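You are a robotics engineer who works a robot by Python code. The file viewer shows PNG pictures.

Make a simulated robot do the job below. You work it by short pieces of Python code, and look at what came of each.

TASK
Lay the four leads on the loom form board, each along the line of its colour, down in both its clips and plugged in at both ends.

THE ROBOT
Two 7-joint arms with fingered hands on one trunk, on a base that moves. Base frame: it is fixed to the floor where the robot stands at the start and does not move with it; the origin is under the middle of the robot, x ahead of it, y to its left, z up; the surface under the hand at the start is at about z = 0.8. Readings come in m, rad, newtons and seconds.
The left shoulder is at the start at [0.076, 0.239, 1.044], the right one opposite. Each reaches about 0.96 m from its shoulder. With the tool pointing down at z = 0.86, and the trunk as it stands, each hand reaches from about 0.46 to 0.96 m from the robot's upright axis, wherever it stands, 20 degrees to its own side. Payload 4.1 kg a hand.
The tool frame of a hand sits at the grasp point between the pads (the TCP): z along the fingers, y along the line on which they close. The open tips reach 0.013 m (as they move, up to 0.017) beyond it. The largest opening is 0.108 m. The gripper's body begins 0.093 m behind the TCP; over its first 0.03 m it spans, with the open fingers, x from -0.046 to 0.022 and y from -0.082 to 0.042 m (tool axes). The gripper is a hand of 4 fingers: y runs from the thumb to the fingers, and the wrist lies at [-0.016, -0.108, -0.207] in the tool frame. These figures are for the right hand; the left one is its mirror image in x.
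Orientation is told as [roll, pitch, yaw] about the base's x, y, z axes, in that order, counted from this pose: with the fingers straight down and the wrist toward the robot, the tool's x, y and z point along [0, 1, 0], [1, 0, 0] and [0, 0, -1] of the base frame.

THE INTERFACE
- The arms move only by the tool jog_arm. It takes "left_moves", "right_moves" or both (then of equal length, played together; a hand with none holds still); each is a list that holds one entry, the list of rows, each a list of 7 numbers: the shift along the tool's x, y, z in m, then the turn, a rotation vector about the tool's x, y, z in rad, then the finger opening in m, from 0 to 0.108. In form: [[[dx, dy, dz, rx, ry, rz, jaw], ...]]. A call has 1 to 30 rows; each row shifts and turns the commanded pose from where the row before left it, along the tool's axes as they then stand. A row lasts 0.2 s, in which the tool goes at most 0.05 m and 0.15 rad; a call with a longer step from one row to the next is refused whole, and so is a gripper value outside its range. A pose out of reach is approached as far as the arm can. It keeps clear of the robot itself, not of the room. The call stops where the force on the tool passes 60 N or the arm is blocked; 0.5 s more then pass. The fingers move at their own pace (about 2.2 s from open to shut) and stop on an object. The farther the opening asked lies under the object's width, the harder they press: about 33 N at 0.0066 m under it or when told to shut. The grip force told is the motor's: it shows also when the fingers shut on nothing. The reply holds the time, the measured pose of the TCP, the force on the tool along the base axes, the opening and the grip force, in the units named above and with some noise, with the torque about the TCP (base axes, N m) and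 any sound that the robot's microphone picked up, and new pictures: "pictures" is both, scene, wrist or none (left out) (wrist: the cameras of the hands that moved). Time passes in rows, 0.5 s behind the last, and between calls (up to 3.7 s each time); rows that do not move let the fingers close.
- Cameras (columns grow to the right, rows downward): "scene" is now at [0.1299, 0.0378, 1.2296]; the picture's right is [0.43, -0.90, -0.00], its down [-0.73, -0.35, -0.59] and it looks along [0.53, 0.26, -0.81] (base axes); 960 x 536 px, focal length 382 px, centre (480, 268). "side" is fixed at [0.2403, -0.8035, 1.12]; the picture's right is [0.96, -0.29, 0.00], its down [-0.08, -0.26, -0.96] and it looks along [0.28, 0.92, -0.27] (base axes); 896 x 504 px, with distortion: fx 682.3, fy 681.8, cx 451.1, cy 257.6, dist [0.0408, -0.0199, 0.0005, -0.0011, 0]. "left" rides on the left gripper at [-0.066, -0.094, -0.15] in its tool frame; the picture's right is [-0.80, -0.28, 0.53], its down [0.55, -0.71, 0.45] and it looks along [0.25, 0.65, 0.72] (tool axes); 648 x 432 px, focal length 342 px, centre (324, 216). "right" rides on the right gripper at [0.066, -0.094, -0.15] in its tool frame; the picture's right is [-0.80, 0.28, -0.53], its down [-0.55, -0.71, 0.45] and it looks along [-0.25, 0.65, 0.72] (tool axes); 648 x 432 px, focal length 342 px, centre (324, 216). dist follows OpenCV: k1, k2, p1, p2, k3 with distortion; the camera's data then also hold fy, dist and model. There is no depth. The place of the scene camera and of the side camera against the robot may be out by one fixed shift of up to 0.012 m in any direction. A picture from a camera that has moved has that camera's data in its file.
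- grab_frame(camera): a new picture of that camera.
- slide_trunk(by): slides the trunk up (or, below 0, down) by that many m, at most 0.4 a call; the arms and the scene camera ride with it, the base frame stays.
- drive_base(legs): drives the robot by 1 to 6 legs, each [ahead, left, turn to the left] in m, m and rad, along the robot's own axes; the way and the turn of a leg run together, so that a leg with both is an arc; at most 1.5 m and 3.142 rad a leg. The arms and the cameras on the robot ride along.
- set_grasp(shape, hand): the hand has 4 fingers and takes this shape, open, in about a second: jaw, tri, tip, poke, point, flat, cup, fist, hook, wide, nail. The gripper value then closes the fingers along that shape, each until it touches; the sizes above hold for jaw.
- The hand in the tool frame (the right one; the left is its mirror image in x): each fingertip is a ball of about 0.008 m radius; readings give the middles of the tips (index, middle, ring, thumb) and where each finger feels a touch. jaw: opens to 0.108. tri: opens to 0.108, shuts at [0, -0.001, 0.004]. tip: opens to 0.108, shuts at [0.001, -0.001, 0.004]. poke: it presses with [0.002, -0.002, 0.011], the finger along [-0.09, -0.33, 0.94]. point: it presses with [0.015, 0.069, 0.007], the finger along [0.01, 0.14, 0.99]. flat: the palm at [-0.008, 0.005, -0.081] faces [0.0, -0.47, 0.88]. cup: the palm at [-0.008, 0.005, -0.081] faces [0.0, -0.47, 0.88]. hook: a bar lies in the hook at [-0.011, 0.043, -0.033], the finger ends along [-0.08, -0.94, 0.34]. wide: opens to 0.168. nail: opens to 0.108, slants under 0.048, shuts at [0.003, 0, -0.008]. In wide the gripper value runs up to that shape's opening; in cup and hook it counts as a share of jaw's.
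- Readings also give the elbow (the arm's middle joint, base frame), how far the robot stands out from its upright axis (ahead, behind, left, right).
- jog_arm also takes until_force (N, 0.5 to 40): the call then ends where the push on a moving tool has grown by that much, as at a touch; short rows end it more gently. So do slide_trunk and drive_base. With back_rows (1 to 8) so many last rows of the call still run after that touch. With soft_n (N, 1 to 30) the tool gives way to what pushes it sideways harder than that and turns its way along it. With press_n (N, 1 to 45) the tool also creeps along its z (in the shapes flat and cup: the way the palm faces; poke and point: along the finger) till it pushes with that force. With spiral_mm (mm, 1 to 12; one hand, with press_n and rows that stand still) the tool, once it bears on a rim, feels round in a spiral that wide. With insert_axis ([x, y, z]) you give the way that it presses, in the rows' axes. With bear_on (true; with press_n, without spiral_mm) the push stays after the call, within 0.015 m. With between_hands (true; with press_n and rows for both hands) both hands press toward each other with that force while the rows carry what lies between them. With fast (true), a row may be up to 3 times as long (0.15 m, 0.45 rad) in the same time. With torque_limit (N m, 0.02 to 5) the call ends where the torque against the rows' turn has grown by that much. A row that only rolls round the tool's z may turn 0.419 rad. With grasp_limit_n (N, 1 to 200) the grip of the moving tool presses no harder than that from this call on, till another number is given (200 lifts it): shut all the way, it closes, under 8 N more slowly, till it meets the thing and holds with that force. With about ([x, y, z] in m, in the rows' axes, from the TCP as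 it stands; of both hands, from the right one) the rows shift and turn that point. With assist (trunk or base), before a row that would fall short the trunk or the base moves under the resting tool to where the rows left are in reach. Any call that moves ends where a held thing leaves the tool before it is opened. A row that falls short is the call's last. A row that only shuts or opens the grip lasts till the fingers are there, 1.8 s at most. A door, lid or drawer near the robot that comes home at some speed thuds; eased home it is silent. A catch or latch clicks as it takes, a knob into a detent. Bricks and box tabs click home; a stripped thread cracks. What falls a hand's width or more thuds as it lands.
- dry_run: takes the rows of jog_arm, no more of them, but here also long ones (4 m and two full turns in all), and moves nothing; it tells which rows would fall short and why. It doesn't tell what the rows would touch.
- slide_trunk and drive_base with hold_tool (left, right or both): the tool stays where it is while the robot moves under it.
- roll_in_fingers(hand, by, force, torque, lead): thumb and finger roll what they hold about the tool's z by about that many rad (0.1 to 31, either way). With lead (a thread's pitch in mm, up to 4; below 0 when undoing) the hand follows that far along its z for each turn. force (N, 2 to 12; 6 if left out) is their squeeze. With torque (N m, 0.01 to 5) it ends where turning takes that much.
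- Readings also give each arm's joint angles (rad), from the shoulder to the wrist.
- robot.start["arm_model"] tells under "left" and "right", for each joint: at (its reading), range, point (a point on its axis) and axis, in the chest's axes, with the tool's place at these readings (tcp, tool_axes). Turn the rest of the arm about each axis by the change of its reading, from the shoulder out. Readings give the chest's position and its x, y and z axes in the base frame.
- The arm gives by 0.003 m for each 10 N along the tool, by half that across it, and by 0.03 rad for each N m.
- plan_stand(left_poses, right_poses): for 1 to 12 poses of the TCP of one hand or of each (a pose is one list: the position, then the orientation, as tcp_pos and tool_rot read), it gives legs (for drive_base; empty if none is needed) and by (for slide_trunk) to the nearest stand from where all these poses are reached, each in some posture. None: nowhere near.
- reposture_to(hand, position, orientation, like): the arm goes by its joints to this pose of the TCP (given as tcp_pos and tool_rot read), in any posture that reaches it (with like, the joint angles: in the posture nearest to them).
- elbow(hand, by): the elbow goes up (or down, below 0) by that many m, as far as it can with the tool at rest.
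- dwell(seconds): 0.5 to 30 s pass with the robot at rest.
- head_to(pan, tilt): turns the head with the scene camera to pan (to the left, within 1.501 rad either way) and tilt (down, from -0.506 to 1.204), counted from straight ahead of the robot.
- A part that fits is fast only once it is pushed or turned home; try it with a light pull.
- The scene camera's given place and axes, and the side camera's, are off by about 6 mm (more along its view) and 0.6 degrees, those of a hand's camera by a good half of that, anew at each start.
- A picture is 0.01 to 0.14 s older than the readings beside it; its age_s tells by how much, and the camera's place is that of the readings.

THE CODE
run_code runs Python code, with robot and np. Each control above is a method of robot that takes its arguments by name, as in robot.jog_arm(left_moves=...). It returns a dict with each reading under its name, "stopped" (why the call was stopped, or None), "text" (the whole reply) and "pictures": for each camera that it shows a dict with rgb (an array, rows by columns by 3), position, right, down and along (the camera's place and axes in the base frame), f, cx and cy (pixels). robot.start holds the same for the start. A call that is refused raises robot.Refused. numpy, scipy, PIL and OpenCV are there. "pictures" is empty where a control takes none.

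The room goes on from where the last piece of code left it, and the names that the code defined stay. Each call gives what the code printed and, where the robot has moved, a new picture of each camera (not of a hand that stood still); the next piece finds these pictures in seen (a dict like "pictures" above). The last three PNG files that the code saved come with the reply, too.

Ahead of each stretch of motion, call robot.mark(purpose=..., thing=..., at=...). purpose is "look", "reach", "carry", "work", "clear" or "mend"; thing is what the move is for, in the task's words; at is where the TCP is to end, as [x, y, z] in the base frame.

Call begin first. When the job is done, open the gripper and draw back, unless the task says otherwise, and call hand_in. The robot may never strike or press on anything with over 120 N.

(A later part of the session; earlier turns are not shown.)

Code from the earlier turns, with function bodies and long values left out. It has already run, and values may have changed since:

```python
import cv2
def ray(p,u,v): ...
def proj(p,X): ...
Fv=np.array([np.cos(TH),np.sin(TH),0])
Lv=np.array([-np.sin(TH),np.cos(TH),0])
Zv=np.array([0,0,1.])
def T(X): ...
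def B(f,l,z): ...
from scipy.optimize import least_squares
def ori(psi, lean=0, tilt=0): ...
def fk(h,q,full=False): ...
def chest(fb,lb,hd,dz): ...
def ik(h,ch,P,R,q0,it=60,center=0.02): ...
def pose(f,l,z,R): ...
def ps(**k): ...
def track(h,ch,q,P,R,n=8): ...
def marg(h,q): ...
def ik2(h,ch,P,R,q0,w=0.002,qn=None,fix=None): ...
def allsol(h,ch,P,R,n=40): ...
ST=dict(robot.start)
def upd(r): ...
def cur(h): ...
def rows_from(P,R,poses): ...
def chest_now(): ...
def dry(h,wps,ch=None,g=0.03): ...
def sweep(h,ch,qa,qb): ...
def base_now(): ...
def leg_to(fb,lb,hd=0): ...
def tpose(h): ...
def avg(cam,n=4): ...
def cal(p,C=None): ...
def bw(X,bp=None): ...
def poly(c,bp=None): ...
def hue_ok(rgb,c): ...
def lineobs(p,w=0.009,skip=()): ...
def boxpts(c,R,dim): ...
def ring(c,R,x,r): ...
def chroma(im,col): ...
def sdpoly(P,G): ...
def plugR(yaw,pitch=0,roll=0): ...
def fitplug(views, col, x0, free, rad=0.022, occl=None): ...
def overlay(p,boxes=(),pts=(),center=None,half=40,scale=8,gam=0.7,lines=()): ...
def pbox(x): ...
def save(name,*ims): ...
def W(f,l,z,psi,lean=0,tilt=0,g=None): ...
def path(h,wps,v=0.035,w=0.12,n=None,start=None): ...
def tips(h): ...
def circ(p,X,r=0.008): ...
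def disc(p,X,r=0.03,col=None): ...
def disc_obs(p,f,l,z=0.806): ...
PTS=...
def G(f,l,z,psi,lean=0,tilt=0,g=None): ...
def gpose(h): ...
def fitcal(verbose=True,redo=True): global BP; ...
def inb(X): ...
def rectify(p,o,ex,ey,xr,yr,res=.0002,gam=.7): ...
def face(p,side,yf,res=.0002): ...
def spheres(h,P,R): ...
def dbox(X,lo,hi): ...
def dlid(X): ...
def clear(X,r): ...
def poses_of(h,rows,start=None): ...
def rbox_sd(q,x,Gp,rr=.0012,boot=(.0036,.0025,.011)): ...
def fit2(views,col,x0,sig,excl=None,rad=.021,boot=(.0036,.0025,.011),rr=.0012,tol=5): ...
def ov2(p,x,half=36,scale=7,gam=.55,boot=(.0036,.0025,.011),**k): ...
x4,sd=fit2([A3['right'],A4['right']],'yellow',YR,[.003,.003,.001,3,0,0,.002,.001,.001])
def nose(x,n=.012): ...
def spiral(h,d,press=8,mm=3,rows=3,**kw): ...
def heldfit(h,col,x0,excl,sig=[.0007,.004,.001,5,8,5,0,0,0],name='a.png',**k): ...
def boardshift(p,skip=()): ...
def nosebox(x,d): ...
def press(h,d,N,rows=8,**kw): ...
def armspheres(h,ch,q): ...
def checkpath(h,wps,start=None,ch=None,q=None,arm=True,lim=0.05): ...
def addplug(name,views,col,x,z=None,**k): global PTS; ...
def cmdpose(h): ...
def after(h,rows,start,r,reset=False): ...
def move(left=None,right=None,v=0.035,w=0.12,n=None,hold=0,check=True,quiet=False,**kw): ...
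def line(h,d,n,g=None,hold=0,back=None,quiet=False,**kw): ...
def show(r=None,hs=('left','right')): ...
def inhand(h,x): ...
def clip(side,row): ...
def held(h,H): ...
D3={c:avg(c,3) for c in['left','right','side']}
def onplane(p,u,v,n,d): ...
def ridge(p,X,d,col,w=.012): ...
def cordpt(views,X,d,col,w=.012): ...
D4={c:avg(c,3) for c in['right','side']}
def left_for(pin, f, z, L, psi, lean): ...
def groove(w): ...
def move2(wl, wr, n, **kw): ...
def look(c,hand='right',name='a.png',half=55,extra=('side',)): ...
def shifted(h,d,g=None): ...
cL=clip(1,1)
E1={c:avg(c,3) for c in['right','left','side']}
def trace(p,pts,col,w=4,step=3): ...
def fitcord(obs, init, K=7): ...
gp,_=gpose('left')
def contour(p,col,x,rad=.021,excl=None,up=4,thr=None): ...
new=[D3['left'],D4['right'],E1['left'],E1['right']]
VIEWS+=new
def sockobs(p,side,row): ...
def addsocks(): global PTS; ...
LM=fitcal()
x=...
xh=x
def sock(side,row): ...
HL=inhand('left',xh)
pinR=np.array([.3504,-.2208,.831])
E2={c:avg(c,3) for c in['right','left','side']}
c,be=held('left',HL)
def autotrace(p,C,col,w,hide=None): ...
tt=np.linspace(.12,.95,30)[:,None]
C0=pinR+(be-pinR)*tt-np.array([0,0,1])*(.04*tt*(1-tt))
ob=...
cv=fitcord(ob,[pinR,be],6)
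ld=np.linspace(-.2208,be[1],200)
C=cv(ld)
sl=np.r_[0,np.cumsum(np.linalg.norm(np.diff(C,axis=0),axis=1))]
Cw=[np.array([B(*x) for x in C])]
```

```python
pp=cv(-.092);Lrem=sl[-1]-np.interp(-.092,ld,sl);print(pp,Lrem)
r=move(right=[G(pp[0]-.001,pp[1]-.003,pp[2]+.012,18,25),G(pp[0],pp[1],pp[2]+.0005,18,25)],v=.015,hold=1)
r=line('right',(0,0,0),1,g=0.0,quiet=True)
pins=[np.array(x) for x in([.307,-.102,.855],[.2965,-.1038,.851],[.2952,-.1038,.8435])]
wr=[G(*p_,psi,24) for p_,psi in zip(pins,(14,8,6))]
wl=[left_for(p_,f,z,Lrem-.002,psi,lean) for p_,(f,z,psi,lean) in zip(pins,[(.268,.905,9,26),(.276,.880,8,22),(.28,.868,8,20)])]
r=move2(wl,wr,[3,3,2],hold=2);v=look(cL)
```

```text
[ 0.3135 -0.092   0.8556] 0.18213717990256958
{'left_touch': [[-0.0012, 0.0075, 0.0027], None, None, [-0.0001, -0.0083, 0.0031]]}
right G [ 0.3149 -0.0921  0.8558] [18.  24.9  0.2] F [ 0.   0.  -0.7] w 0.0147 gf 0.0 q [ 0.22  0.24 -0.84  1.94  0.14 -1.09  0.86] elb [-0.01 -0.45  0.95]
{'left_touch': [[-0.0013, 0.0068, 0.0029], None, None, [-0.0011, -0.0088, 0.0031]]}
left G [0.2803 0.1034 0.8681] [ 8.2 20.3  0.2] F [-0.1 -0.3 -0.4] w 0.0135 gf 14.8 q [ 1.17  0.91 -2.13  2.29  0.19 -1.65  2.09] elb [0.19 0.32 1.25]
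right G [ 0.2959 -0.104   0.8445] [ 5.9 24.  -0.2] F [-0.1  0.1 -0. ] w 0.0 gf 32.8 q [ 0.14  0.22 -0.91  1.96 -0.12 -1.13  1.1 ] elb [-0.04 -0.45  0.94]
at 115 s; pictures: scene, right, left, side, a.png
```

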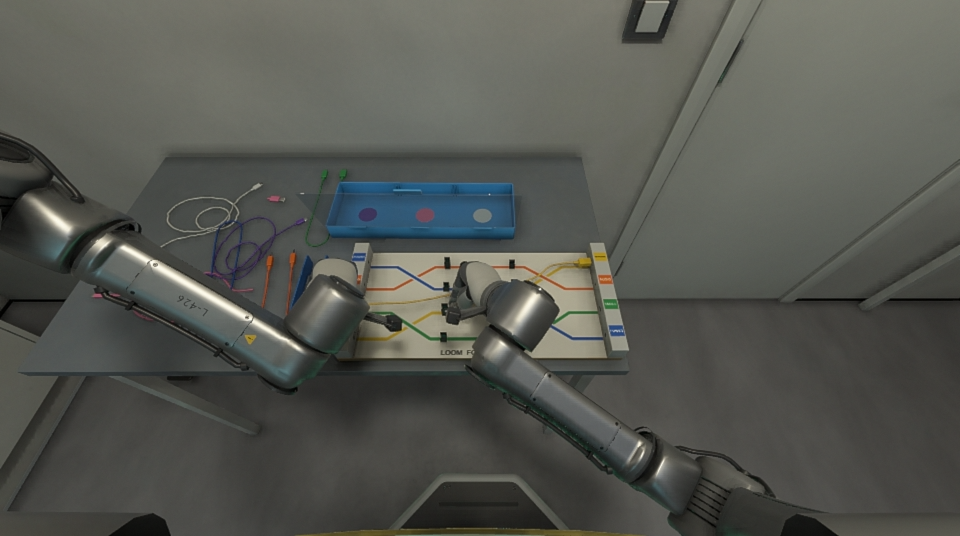

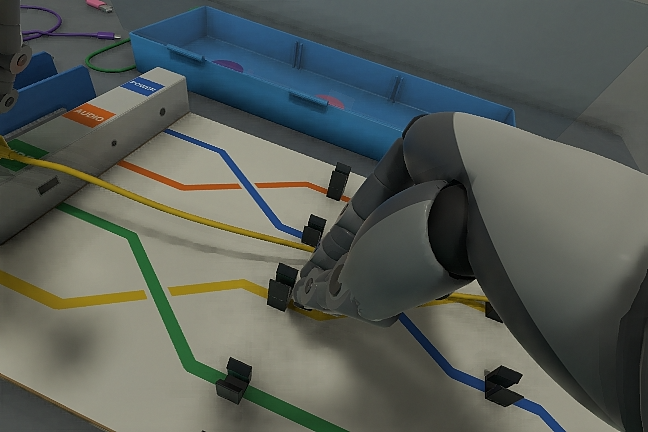

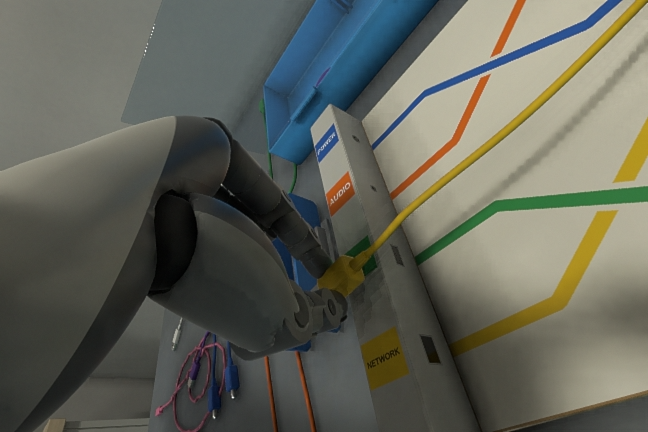

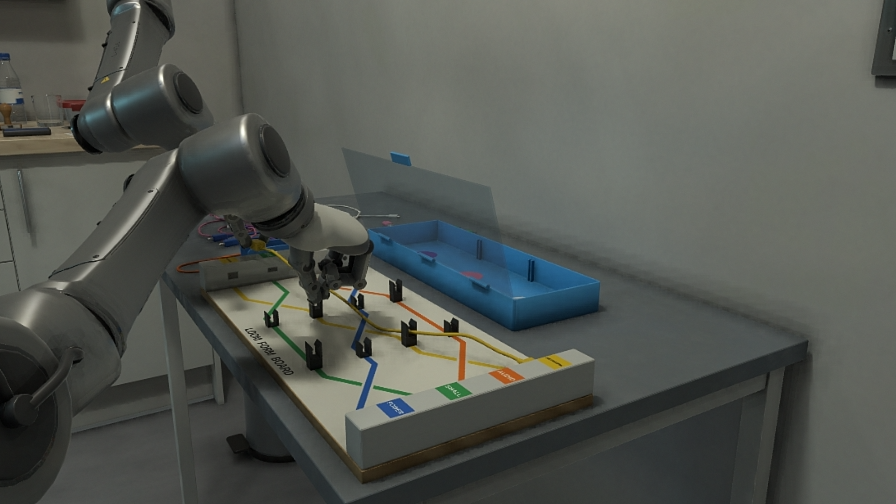

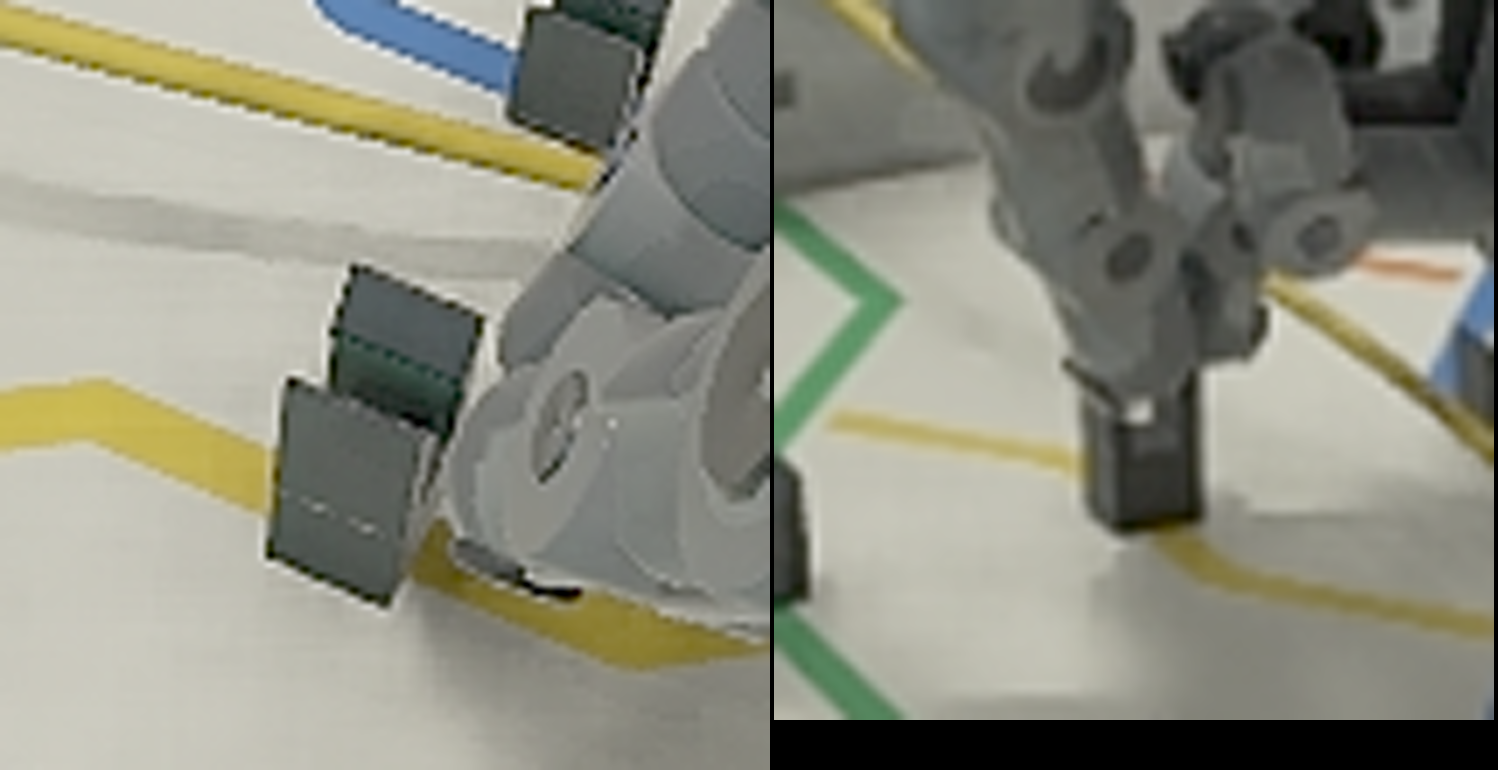

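```python
robot.mark(purpose="mend",thing="yellow lead into its left clip",at=[float(x) for x in B(.295,-.104,.83)])
L2=.3212
wl=[shifted('left',(0,0,0.002)),left_for(pinR,.275,.89,.311,8,23),left_for(pinR,.268,.925,L2-.001,9,27)]
wr=[G(.296,-.106,.872,8,24),G(.308,-.106,.882,12,24),G(.318,-.105,.882,14,24)]
r=move2(wl,wr,[3,2,3],hold=2)
def cordnow(anchor,col,hand='left',press='right',H=None,t0=.12,sag=.03,K=5):
    E={c:avg(c,3) for c in['right','left','side']};c,be=held(hand,H or HL)
    tt=np.linspace(t0,.95,40)[:,None];C0=anchor+(be-anchor)*tt-np.array([0,0,1])*(sag*tt*(1-tt));gp,_=gpose(press)
    free=C0[(C0[:,1]-gp[1])*(1 if hand=='left' else -1)>.012]
    ob=[(E['side'],autotrace(E['side'],C0,col,5)),(E[press],autotrace(E[press],free,col,14)),(E[hand],autotrace(E[hand],C0,col,16))]
    cv=fitcord(ob,[anchor,be],K);Cw=[np.array([B(*x) for x in cv(np.linspace(anchor[1],be[1],60))])]
    save('a.png',overlay(E['side'],center=B(*gp),half=80,scale=4,lines=Cw,gam=.6),overlay(E[press],center=B(*gp),half=160,scale=2,lines=Cw,gam=.6));return cv
cv=cordnow(pinR,'yellow');print(cv([-.12,-.1035,-.085]))
```

```text
{'left_touch': [[-0.0006, 0.0084, 0.0033], None, None, [-0.0009, -0.0075, 0.0031]]}
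left G [0.2655 0.1038 0.9236] [ 9.  26.9 -0.2] F [-0.5  0.  -0.3] w 0.0136 gf 14.8 q [ 1.27  0.91 -2.11  2.44  0.36 -1.83  2.06] elb [0.21 0.3  1.27]
right G [ 0.3174 -0.1049  0.8828] [13.8 24.2 -0.2] F [0.  0.  0.1] w 0.0 gf 32.7 q [ 0.26  0.28 -0.86  2.02  0.1  -1.18  0.99] elb [ 0.   -0.47  0.95]
cord fit rms 0.9087781528152955
[[ 0.3252 -0.12    0.8517]
 [ 0.3178 -0.1035  0.8606]
 [ 0.3104 -0.085   0.8701]]
at 123 s; pictures: scene, right, left, side, a.png
```

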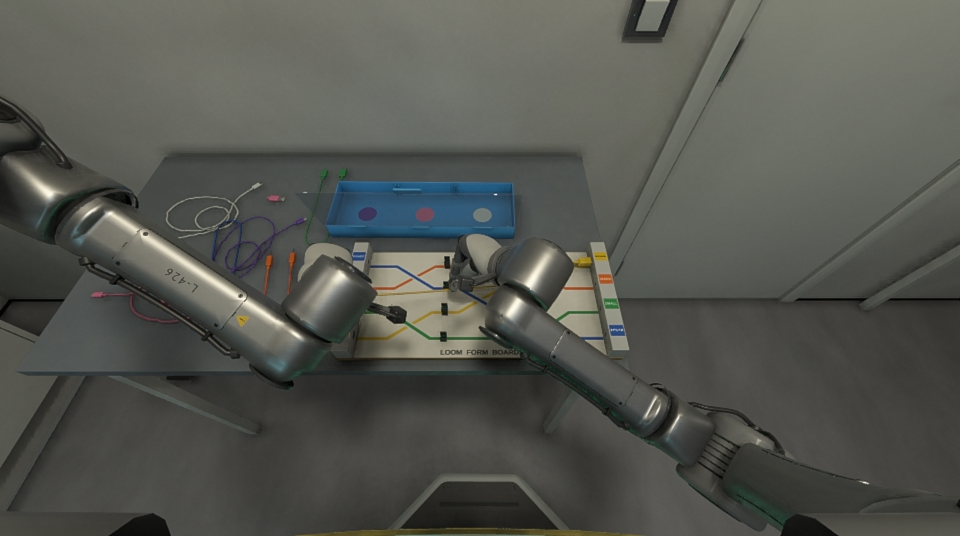

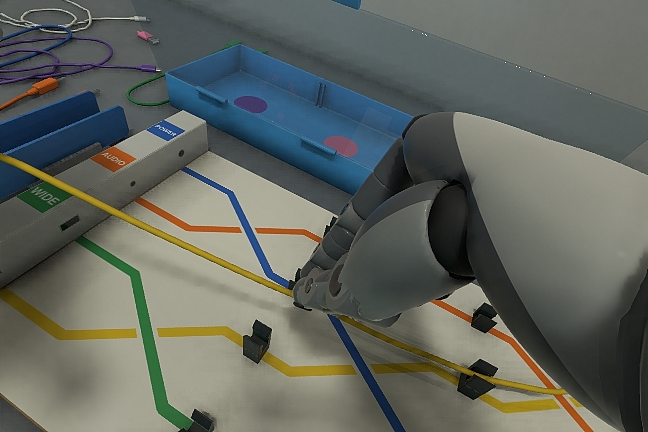

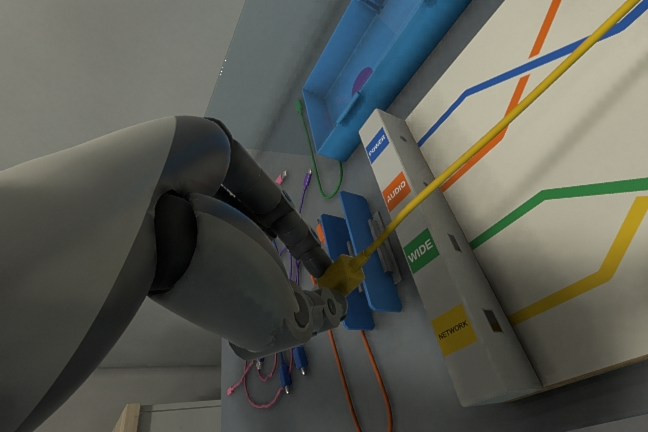

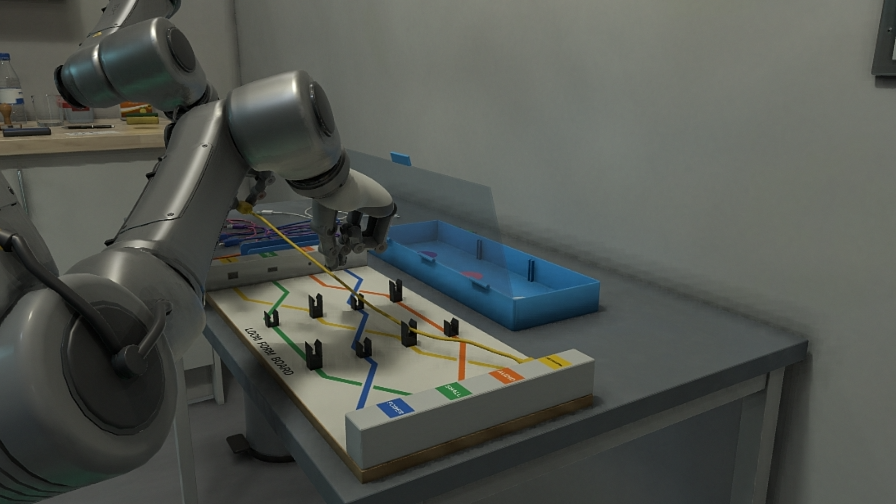

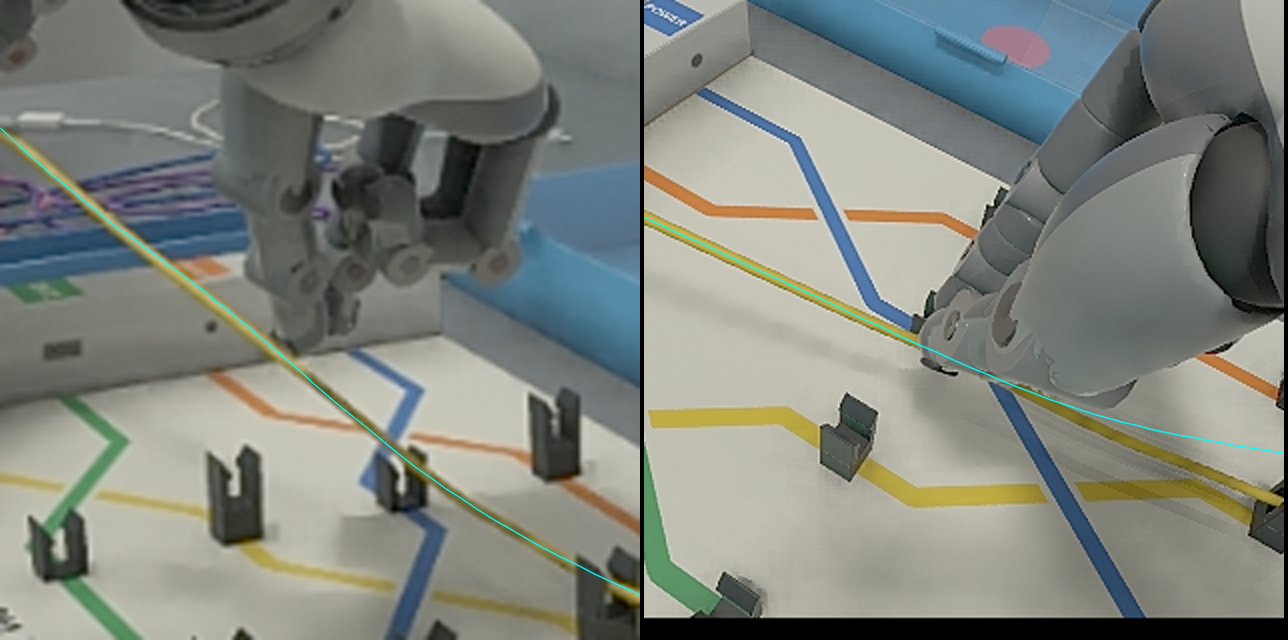

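```python
def fitcord(obs,init,K=7,wend=800):
    from scipy.interpolate import CubicSpline
    init=np.array(init);o=np.argsort(init[:,1]);init=init[o];ls=np.linspace(init[0,1],init[-1,1],K);x0=np.r_[np.interp(ls,init[:,1],init[:,0]),np.interp(ls,init[:,1],init[:,2])];ld=np.linspace(ls[0]-.01,ls[-1]+.01,120);Q=[cal(p) for p,_ in obs]
    def curve(x,l): return np.stack([CubicSpline(ls,x[:K],bc_type='natural')(l),l,CubicSpline(ls,x[K:],bc_type='natural')(l)],-1)
    def f(x):
        C=curve(x,ld);Cw=C[:,:1]*Fv+C[:,1:2]*Lv+C[:,2:]*Zv;res=[]
        for q,(p,G_) in zip(Q,obs):
            uv=proj(q,Cw);i=np.clip(np.argmin(((G_[:,None]-uv[None])**2).sum(2),1),1,118);t=uv[i+1]-uv[i-1];t/=np.linalg.norm(t,axis=1)[:,None];e=G_-uv[i];r=(e[:,0]*t[:,1]-e[:,1]*t[:,0])/.7;res.append(np.sign(r)*np.sqrt(np.log1p(r*r))*.4)
        return np.concatenate(res+[np.diff(x[:K],2)*150,np.diff(x[K:],2)*80,(x-x0)[[0,K-1,K,2*K-1]]*wend])
    xi=x0.copy();t=np.linspace(0,1,K);xi[K:]-=.025*t*(1-t)
    s=least_squares(f,xi,x_scale=.001);return lambda l:curve(s.x,np.array(l,float))
def cordnow(anchor,col,hand='left',press='right',H=None,t0=.05,sag=.03,K=5):
    E={c:avg(c,3) for c in['right','left','side']};c,be=held(hand,H or HL)
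    tt=np.linspace(t0,.95,40)[:,None];C0=anchor+(be-anchor)*tt-np.array([0,0,1])*(sag*tt*(1-tt));gp,_=gpose(press)
    def tr(p,w):
        uv=proj(cal(p),np.array([B(*x) for x in C0]));H_,W_=p['rgb'].shape[:2];uv=uv[(uv[:,0]>8)&(uv[:,1]>8)&(uv[:,0]<W_-8)&(uv[:,1]<H_-8)];return trace(p,uv,col,w) if len(uv)>2 else np.zeros((0,2))
    ob=[(E['side'],tr(E['side'],5)),(E[press],tr(E[press],13)),(E[hand],tr(E[hand],16))];ob=[o for o in ob if len(o[1])]
    cv=fitcord(ob,[anchor,be],K);Cw=[np.array([B(*x) for x in cv(np.linspace(anchor[1],be[1],60))])]
    save('a.png',overlay(E['side'],center=B(*gp),half=105,scale=3,lines=Cw,gam=.6),overlay(E[press],center=B(*gp),half=200,scale=2,lines=Cw,gam=.6));return cv
pinR=np.array([.3504,-.2208,.833]);cv=cordnow(pinR,'yellow');print(cv([-.2208,-.12,-.1035,-.085]))
```

```text
[[ 0.3493 -0.2208  0.8321]
 [ 0.3216 -0.12    0.856 ]
 [ 0.3162 -0.1035  0.8627]
 [ 0.3101 -0.085   0.8703]]
at 129 s; pictures: a.png
```

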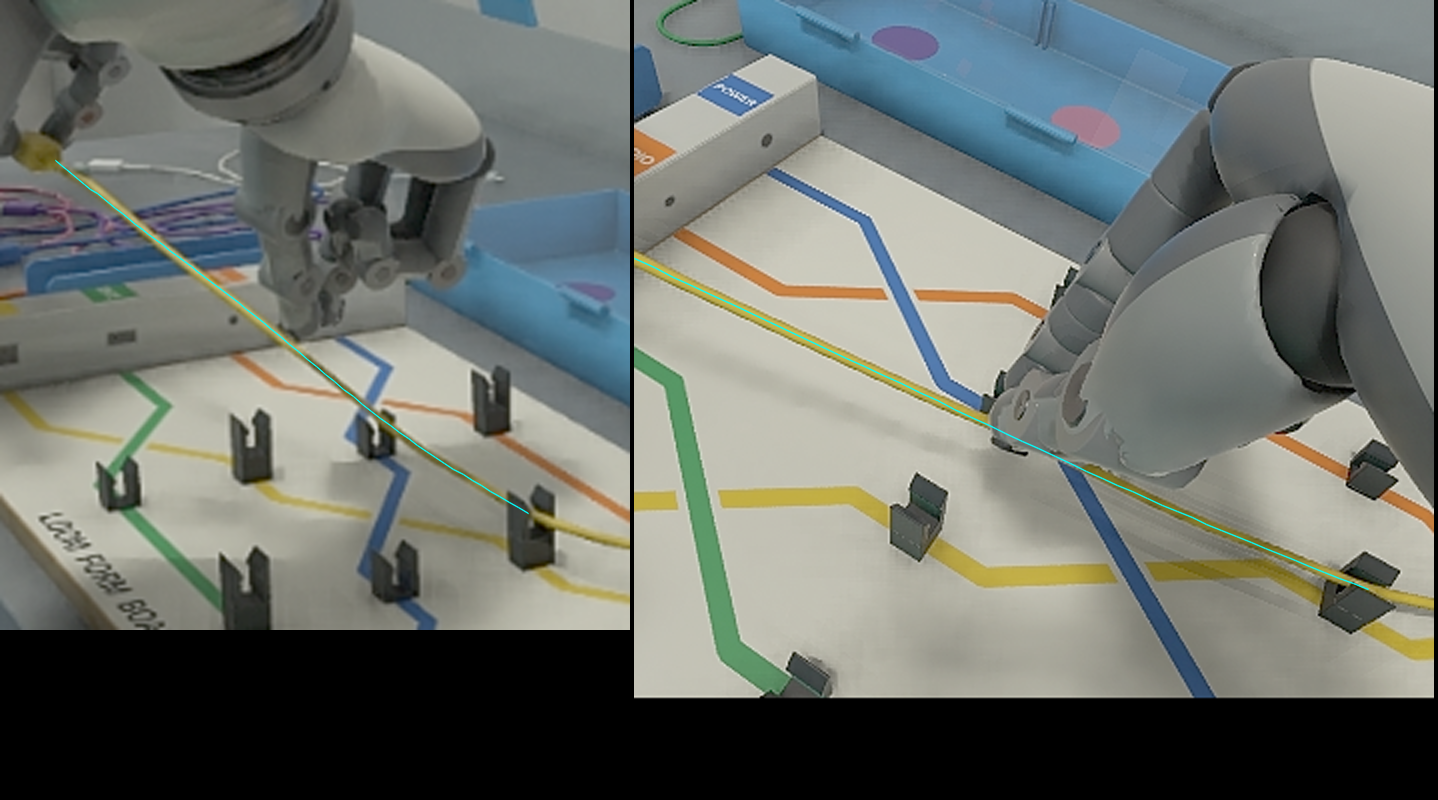

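```python
def plan_press(anchor,L,steps,lpress,psi_lean,leftf=left_for):
    wr=[G(f,lpress,z,*pl) for (f,z,_),pl in zip(steps,psi_lean)];wl=[]
    for w,(_,_,lp) in zip(wr,steps):
        g=groove(w);wl.append(leftf(g,lp[0],lp[1],L-np.linalg.norm(g-anchor),lp[2],lp[3]))
    return wl,wr
wl,wr=plan_press(pinR,L2+.0015,[(.3168,.857,(.267,.925,9,27)),(.306,.849,(.272,.922,8,27)),(.296,.8445,(.278,.915,8,26))],-.1038,[(13,24),(10,24),(7,24)])
r=move2(wl,wr,[4,3,3],hold=2);v=look(cL)
```

```text
{'left_touch': [[-0.0013, 0.0076, 0.003], None, None, [-0.0013, -0.0074, 0.0016]]}
left G [0.279  0.1026 0.9165] [ 8.2 26.1 -0.2] F [ 0.3 -0.5 -0.6] w 0.0149 gf 14.4 q [ 1.26  0.91 -2.1   2.39  0.34 -1.78  2.04] elb [0.21 0.31 1.27]
right G [ 0.2967 -0.1045  0.8439] [ 7.1 24.1  0.1] F [ 0.5 -0.4  0.4] w 0.0 gf 32.8 q [ 0.14  0.22 -0.9   1.95 -0.11 -1.12  1.07] elb [-0.05 -0.45  0.94]
at 137 s; pictures: scene, right, left, side, a.png
```

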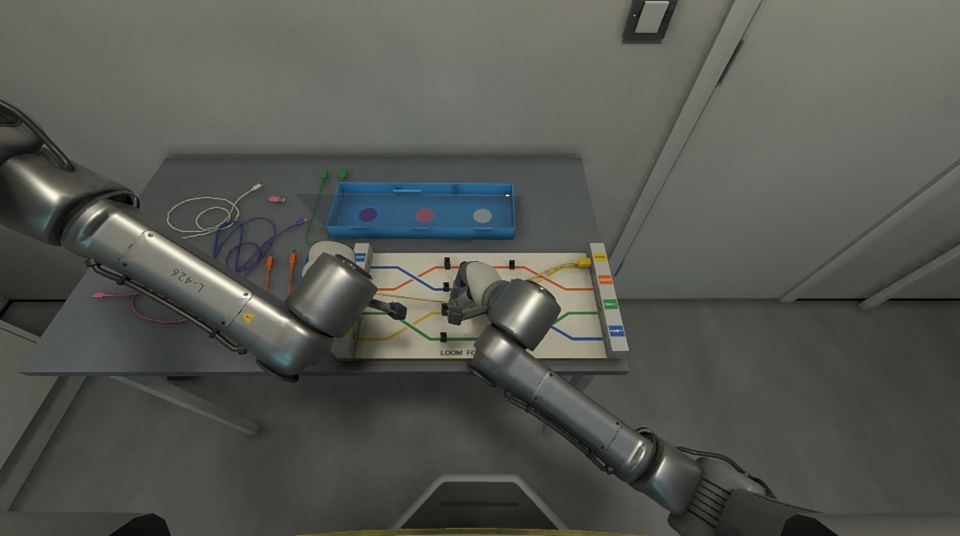

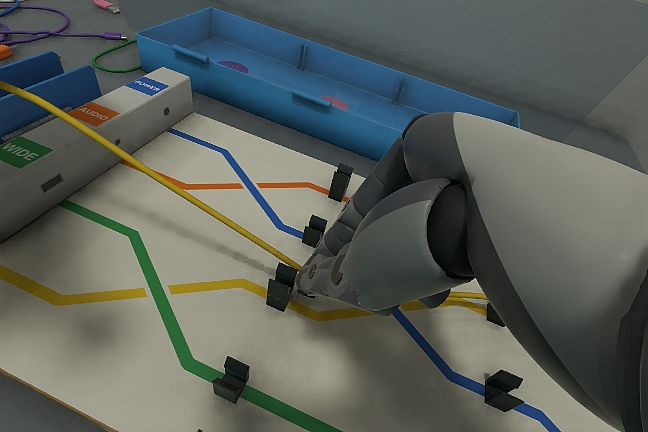

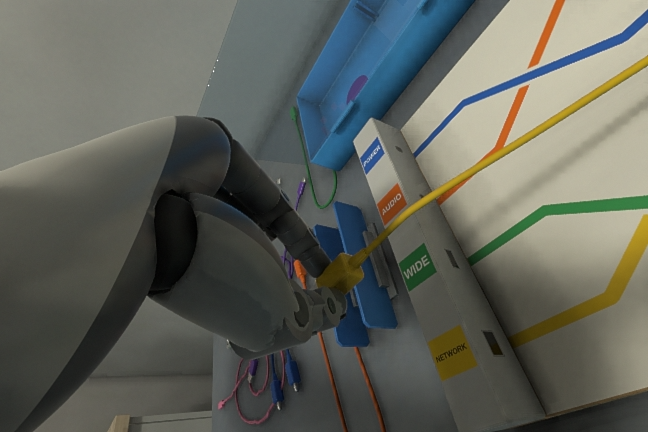

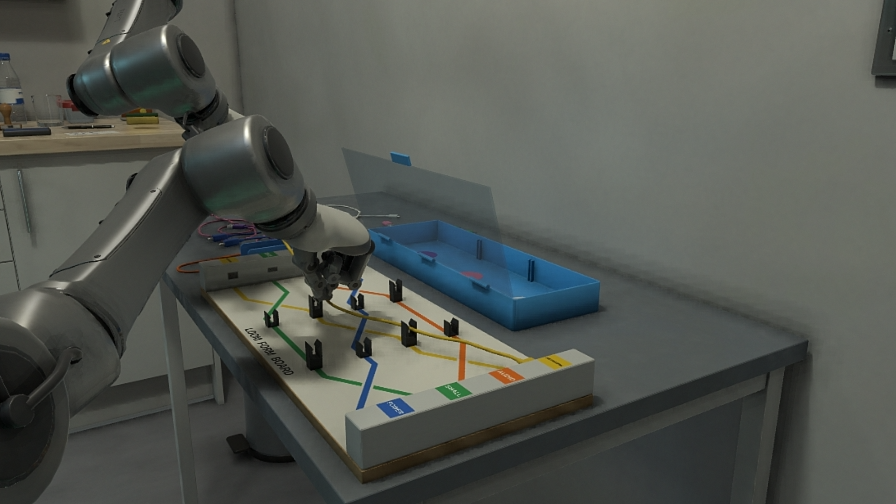

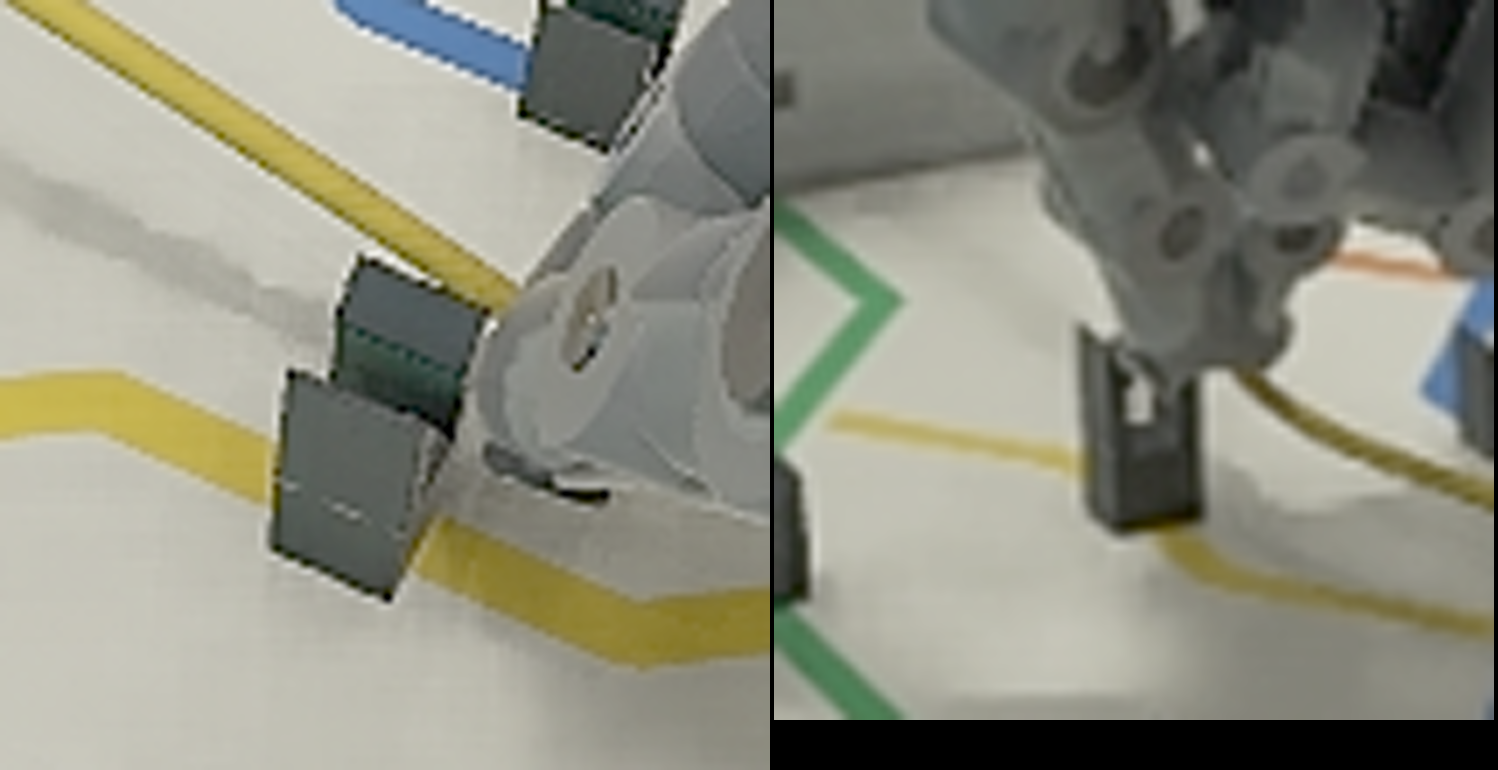

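```python
print(ST['right_fingertips'],T(tips('right')[[0,3]]))
q=cal(v[0]);x0,y0,s_=v[0]['last'];n=Lv
for (u,w_) in[(500,297),(420,243),(300,165),(100,35)]:
    o,d=ray(q,x0+(u+.5)/s_-.5,y0+(w_+.5)/s_-.5);print([np.round(T(o+d*(z-o[2])/d[2]),4) for z in(.84,.85,.86)])
q=cal(v[1]);x0,y0,s_=v[1]['last'];o0=774
for (u,w_) in[(1245,378),(1330,432)]:
    o,d=ray(q,x0+(u-o0+.5)/s_-.5,y0+(w_+.5)/s_-.5);print([np.round(T(o+d*(z-o[2])/d[2]),4) for z in(.83,.835,.84)])
print(held('left',HL))
```

```text
[[0.0016, 0.0058, 0.0049], [-0.009, -0.0022, -0.0627], [-0.027, -0.004, -0.0719], [0.0016, -0.0014, 0.0032]] [[ 0.3023 -0.1022  0.8441]
 [ 0.2951 -0.1036  0.8451]]
[array([ 0.3037, -0.0899,  0.84  ]), array([ 0.2968, -0.0916,  0.85  ]), array([ 0.2899, -0.0932,  0.86  ])]
[array([ 0.3055, -0.0818,  0.84  ]), array([ 0.2985, -0.0839,  0.85  ]), array([ 0.2915, -0.0861,  0.86  ])]
[array([ 0.308 , -0.0693,  0.84  ]), array([ 0.3008, -0.0722,  0.85  ]), array([ 0.2937, -0.0751,  0.86  ])]
[array([ 0.3123, -0.0476,  0.84  ]), array([ 0.3049, -0.0518,  0.85  ]), array([ 0.2974, -0.0561,  0.86  ])]
[array([ 0.3097, -0.0859,  0.83  ]), array([ 0.3046, -0.0992,  0.835 ]), array([ 0.2994, -0.1124,  0.84  ])]
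[array([ 0.3112, -0.112 ,  0.83  ]), array([ 0.306 , -0.1248,  0.835 ]), array([ 0.3008, -0.1376,  0.84  ])]
(array([0.2793, 0.0993, 0.911 ]), array([0.2803, 0.0758, 0.9098]))
at 137 s; pictures: none, as the robot has not moved
```

```python
def groove(w,h='right'):
    t=np.array(ST[h+'_fingertips']);m=(t[0]+t[3])/2;return T(w[0]+w[1]@(m+[0,0,.0065]))
wl,wr=plan_press(pinR,L2+.0025,[(.2925,.8425,(.276,.905,8,25)),(.2925,.8395,(.278,.872,8,21))],-.1038,[(6,24),(6,24)])
r=move2(wl,wr,[2,4],hold=2);print(ST['right_fingertips']);v=look(cL)
```

```text
{'left_touch': [[-0.0012, 0.0091, 0.0019], None, None, [0.0005, -0.0061, 0.0037]]}
left G [0.2777 0.1142 0.8737] [ 7.8 20.8 -0.2] F [-0.  -0.8 -0.2] w 0.0135 gf 14.3 q [ 1.18  0.94 -2.15  2.31  0.18 -1.63  2.08] elb [0.19 0.32 1.25]
right G [ 0.2925 -0.1042  0.8407] [ 6. 24.  0.] F [ 2.4 -1.7  1.3] w 0.0 gf 32.5 q [ 0.12  0.21 -0.9   1.95 -0.13 -1.12  1.08] elb [-0.05 -0.44  0.94]
[[0.0015, 0.0068, 0.0047], [-0.009, -0.0022, -0.0627], [-0.027, -0.004, -0.0719], [0.0019, 0.0003, 0.0029]]
at 144 s; pictures: scene, right, left, side, a.png
```

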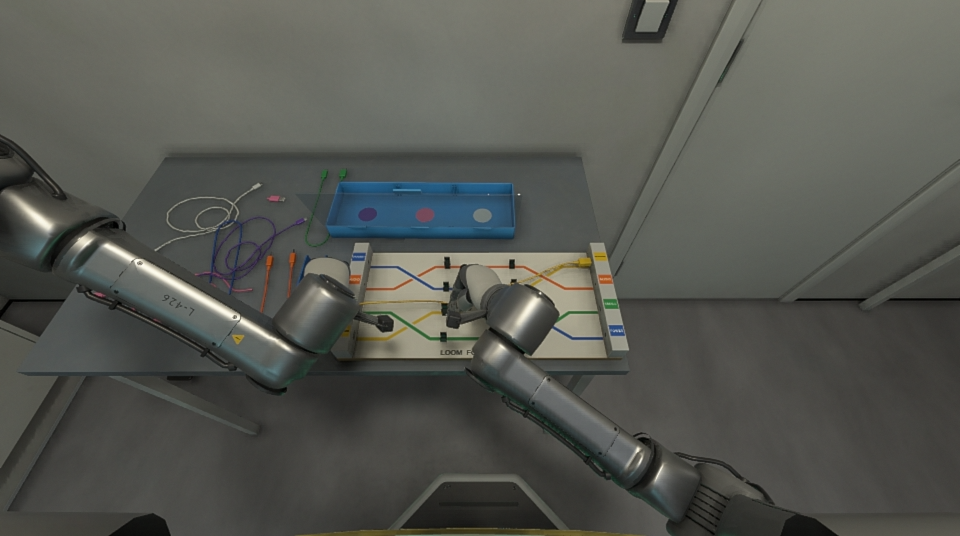

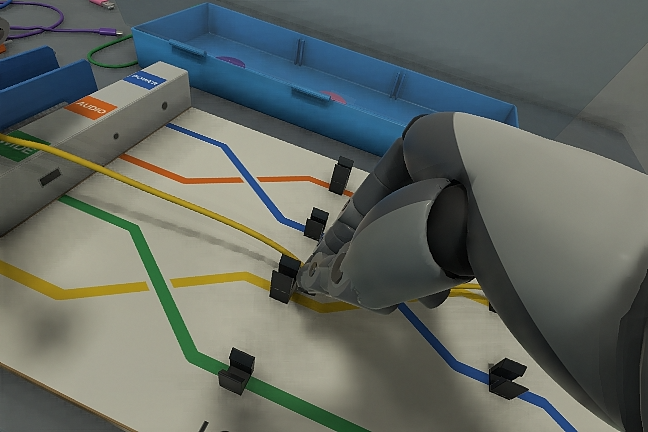

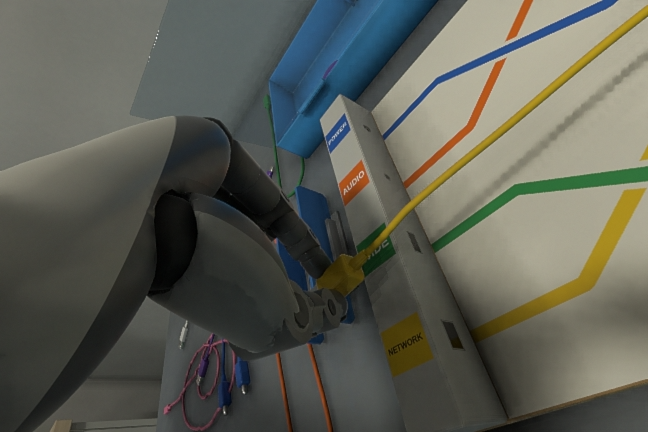

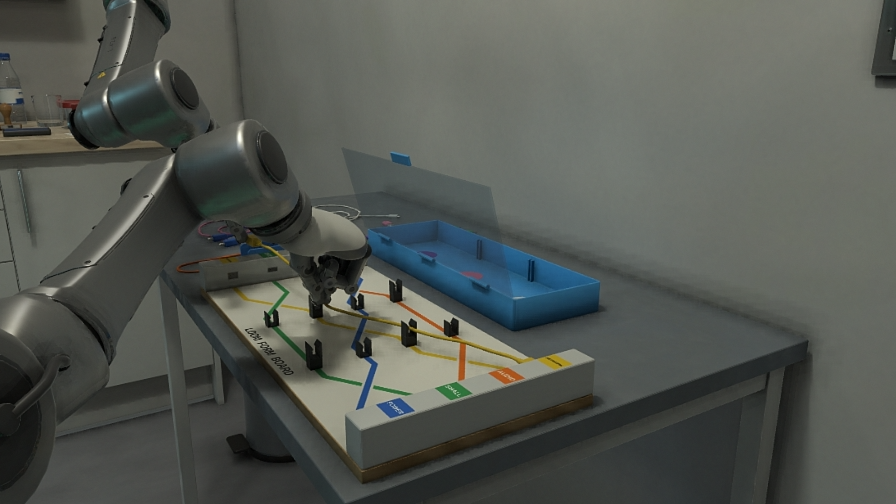

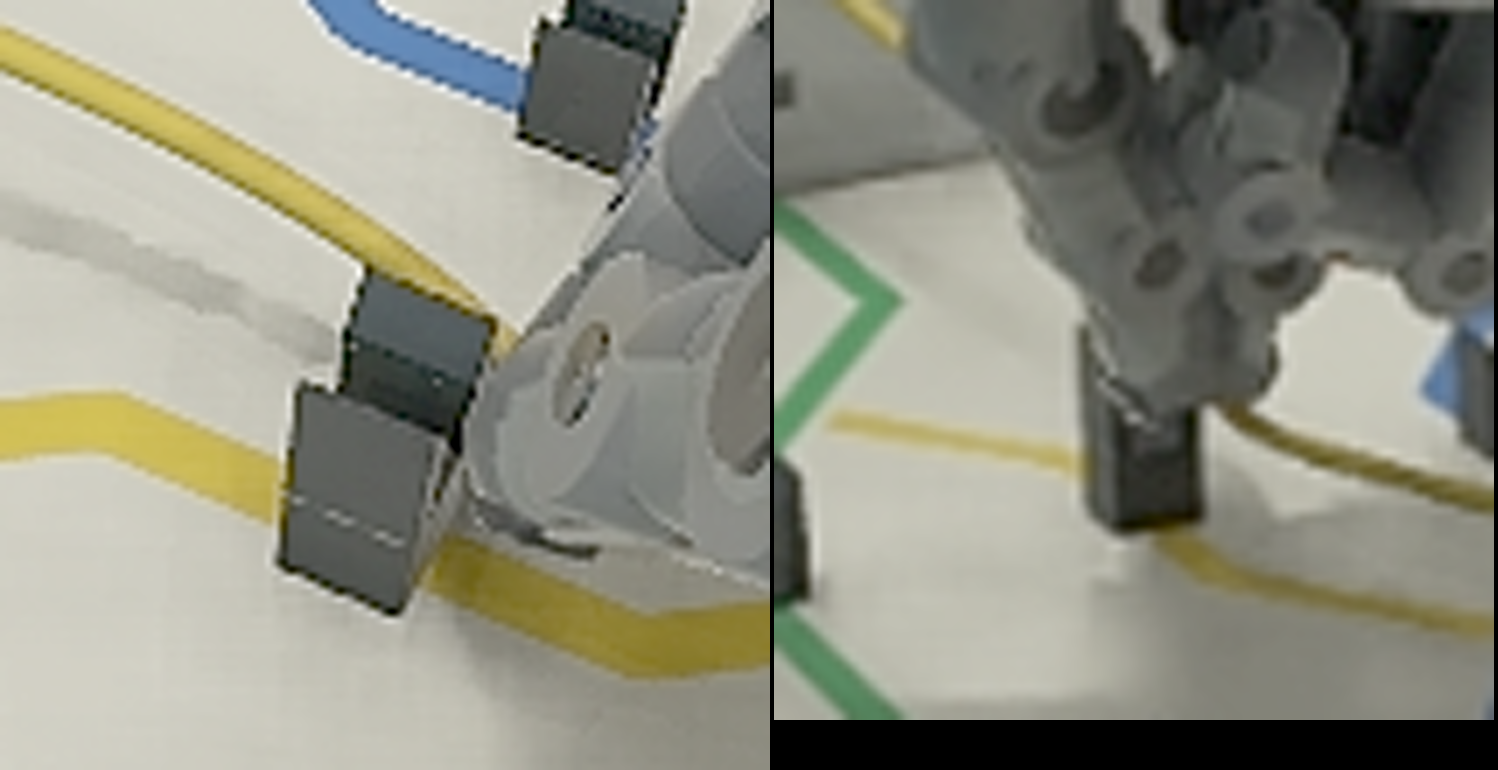

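```python
def groove(w,h='right'): return T(w[0]+w[1]@np.array([.001,.006,.0125]))
wr=[G(.2935,-.1040,.853,6,24),G(.2888,-.1055,.853,6,24),G(.2888,-.1055,.8475,6,24)];wl=[]
for w,lp in zip(wr,[(.277,.915,8,26),(.277,.918,8,26),(.278,.905,8,25)]):
    g=groove(w);wl.append(left_for(g,lp[0],lp[1],L2+.003-np.linalg.norm(g-pinR),lp[2],lp[3]));print(g)
r=move2(wl,wr,[4,2,3],hold=2);print(ST['right_fingertips']);v=look(cL)
```

```text
[ 0.2996 -0.0991  0.846 ]
[ 0.2949 -0.1006  0.846 ]
[ 0.2949 -0.1006  0.8405]
{'left_touch': [[-0.0013, 0.0086, 0.0035], None, None, [0.0003, -0.0062, 0.0027]]}
left G [0.2787 0.1091 0.9032] [ 8.2 25.4 -0.1] F [ 0.1 -0.6 -0.1] w 0.0135 gf 14.6 q [ 1.23  0.92 -2.12  2.36  0.29 -1.75  2.04] elb [0.2  0.31 1.26]
right G [ 0.2896 -0.106   0.8508] [ 6.2 23.9  0. ] F [-0.1  0.1 -0.1] w 0.0 gf 32.5 q [ 0.12  0.22 -0.9   1.98 -0.13 -1.14  1.08] elb [-0.05 -0.45  0.93]
[[0.002, 0.0039, 0.0044], [-0.0088, -0.0038, -0.0597], [-0.0268, -0.0057, -0.0673], [0.0021, -0.0049, 0.0024]]
at 152 s; pictures: scene, right, left, side, a.png
```

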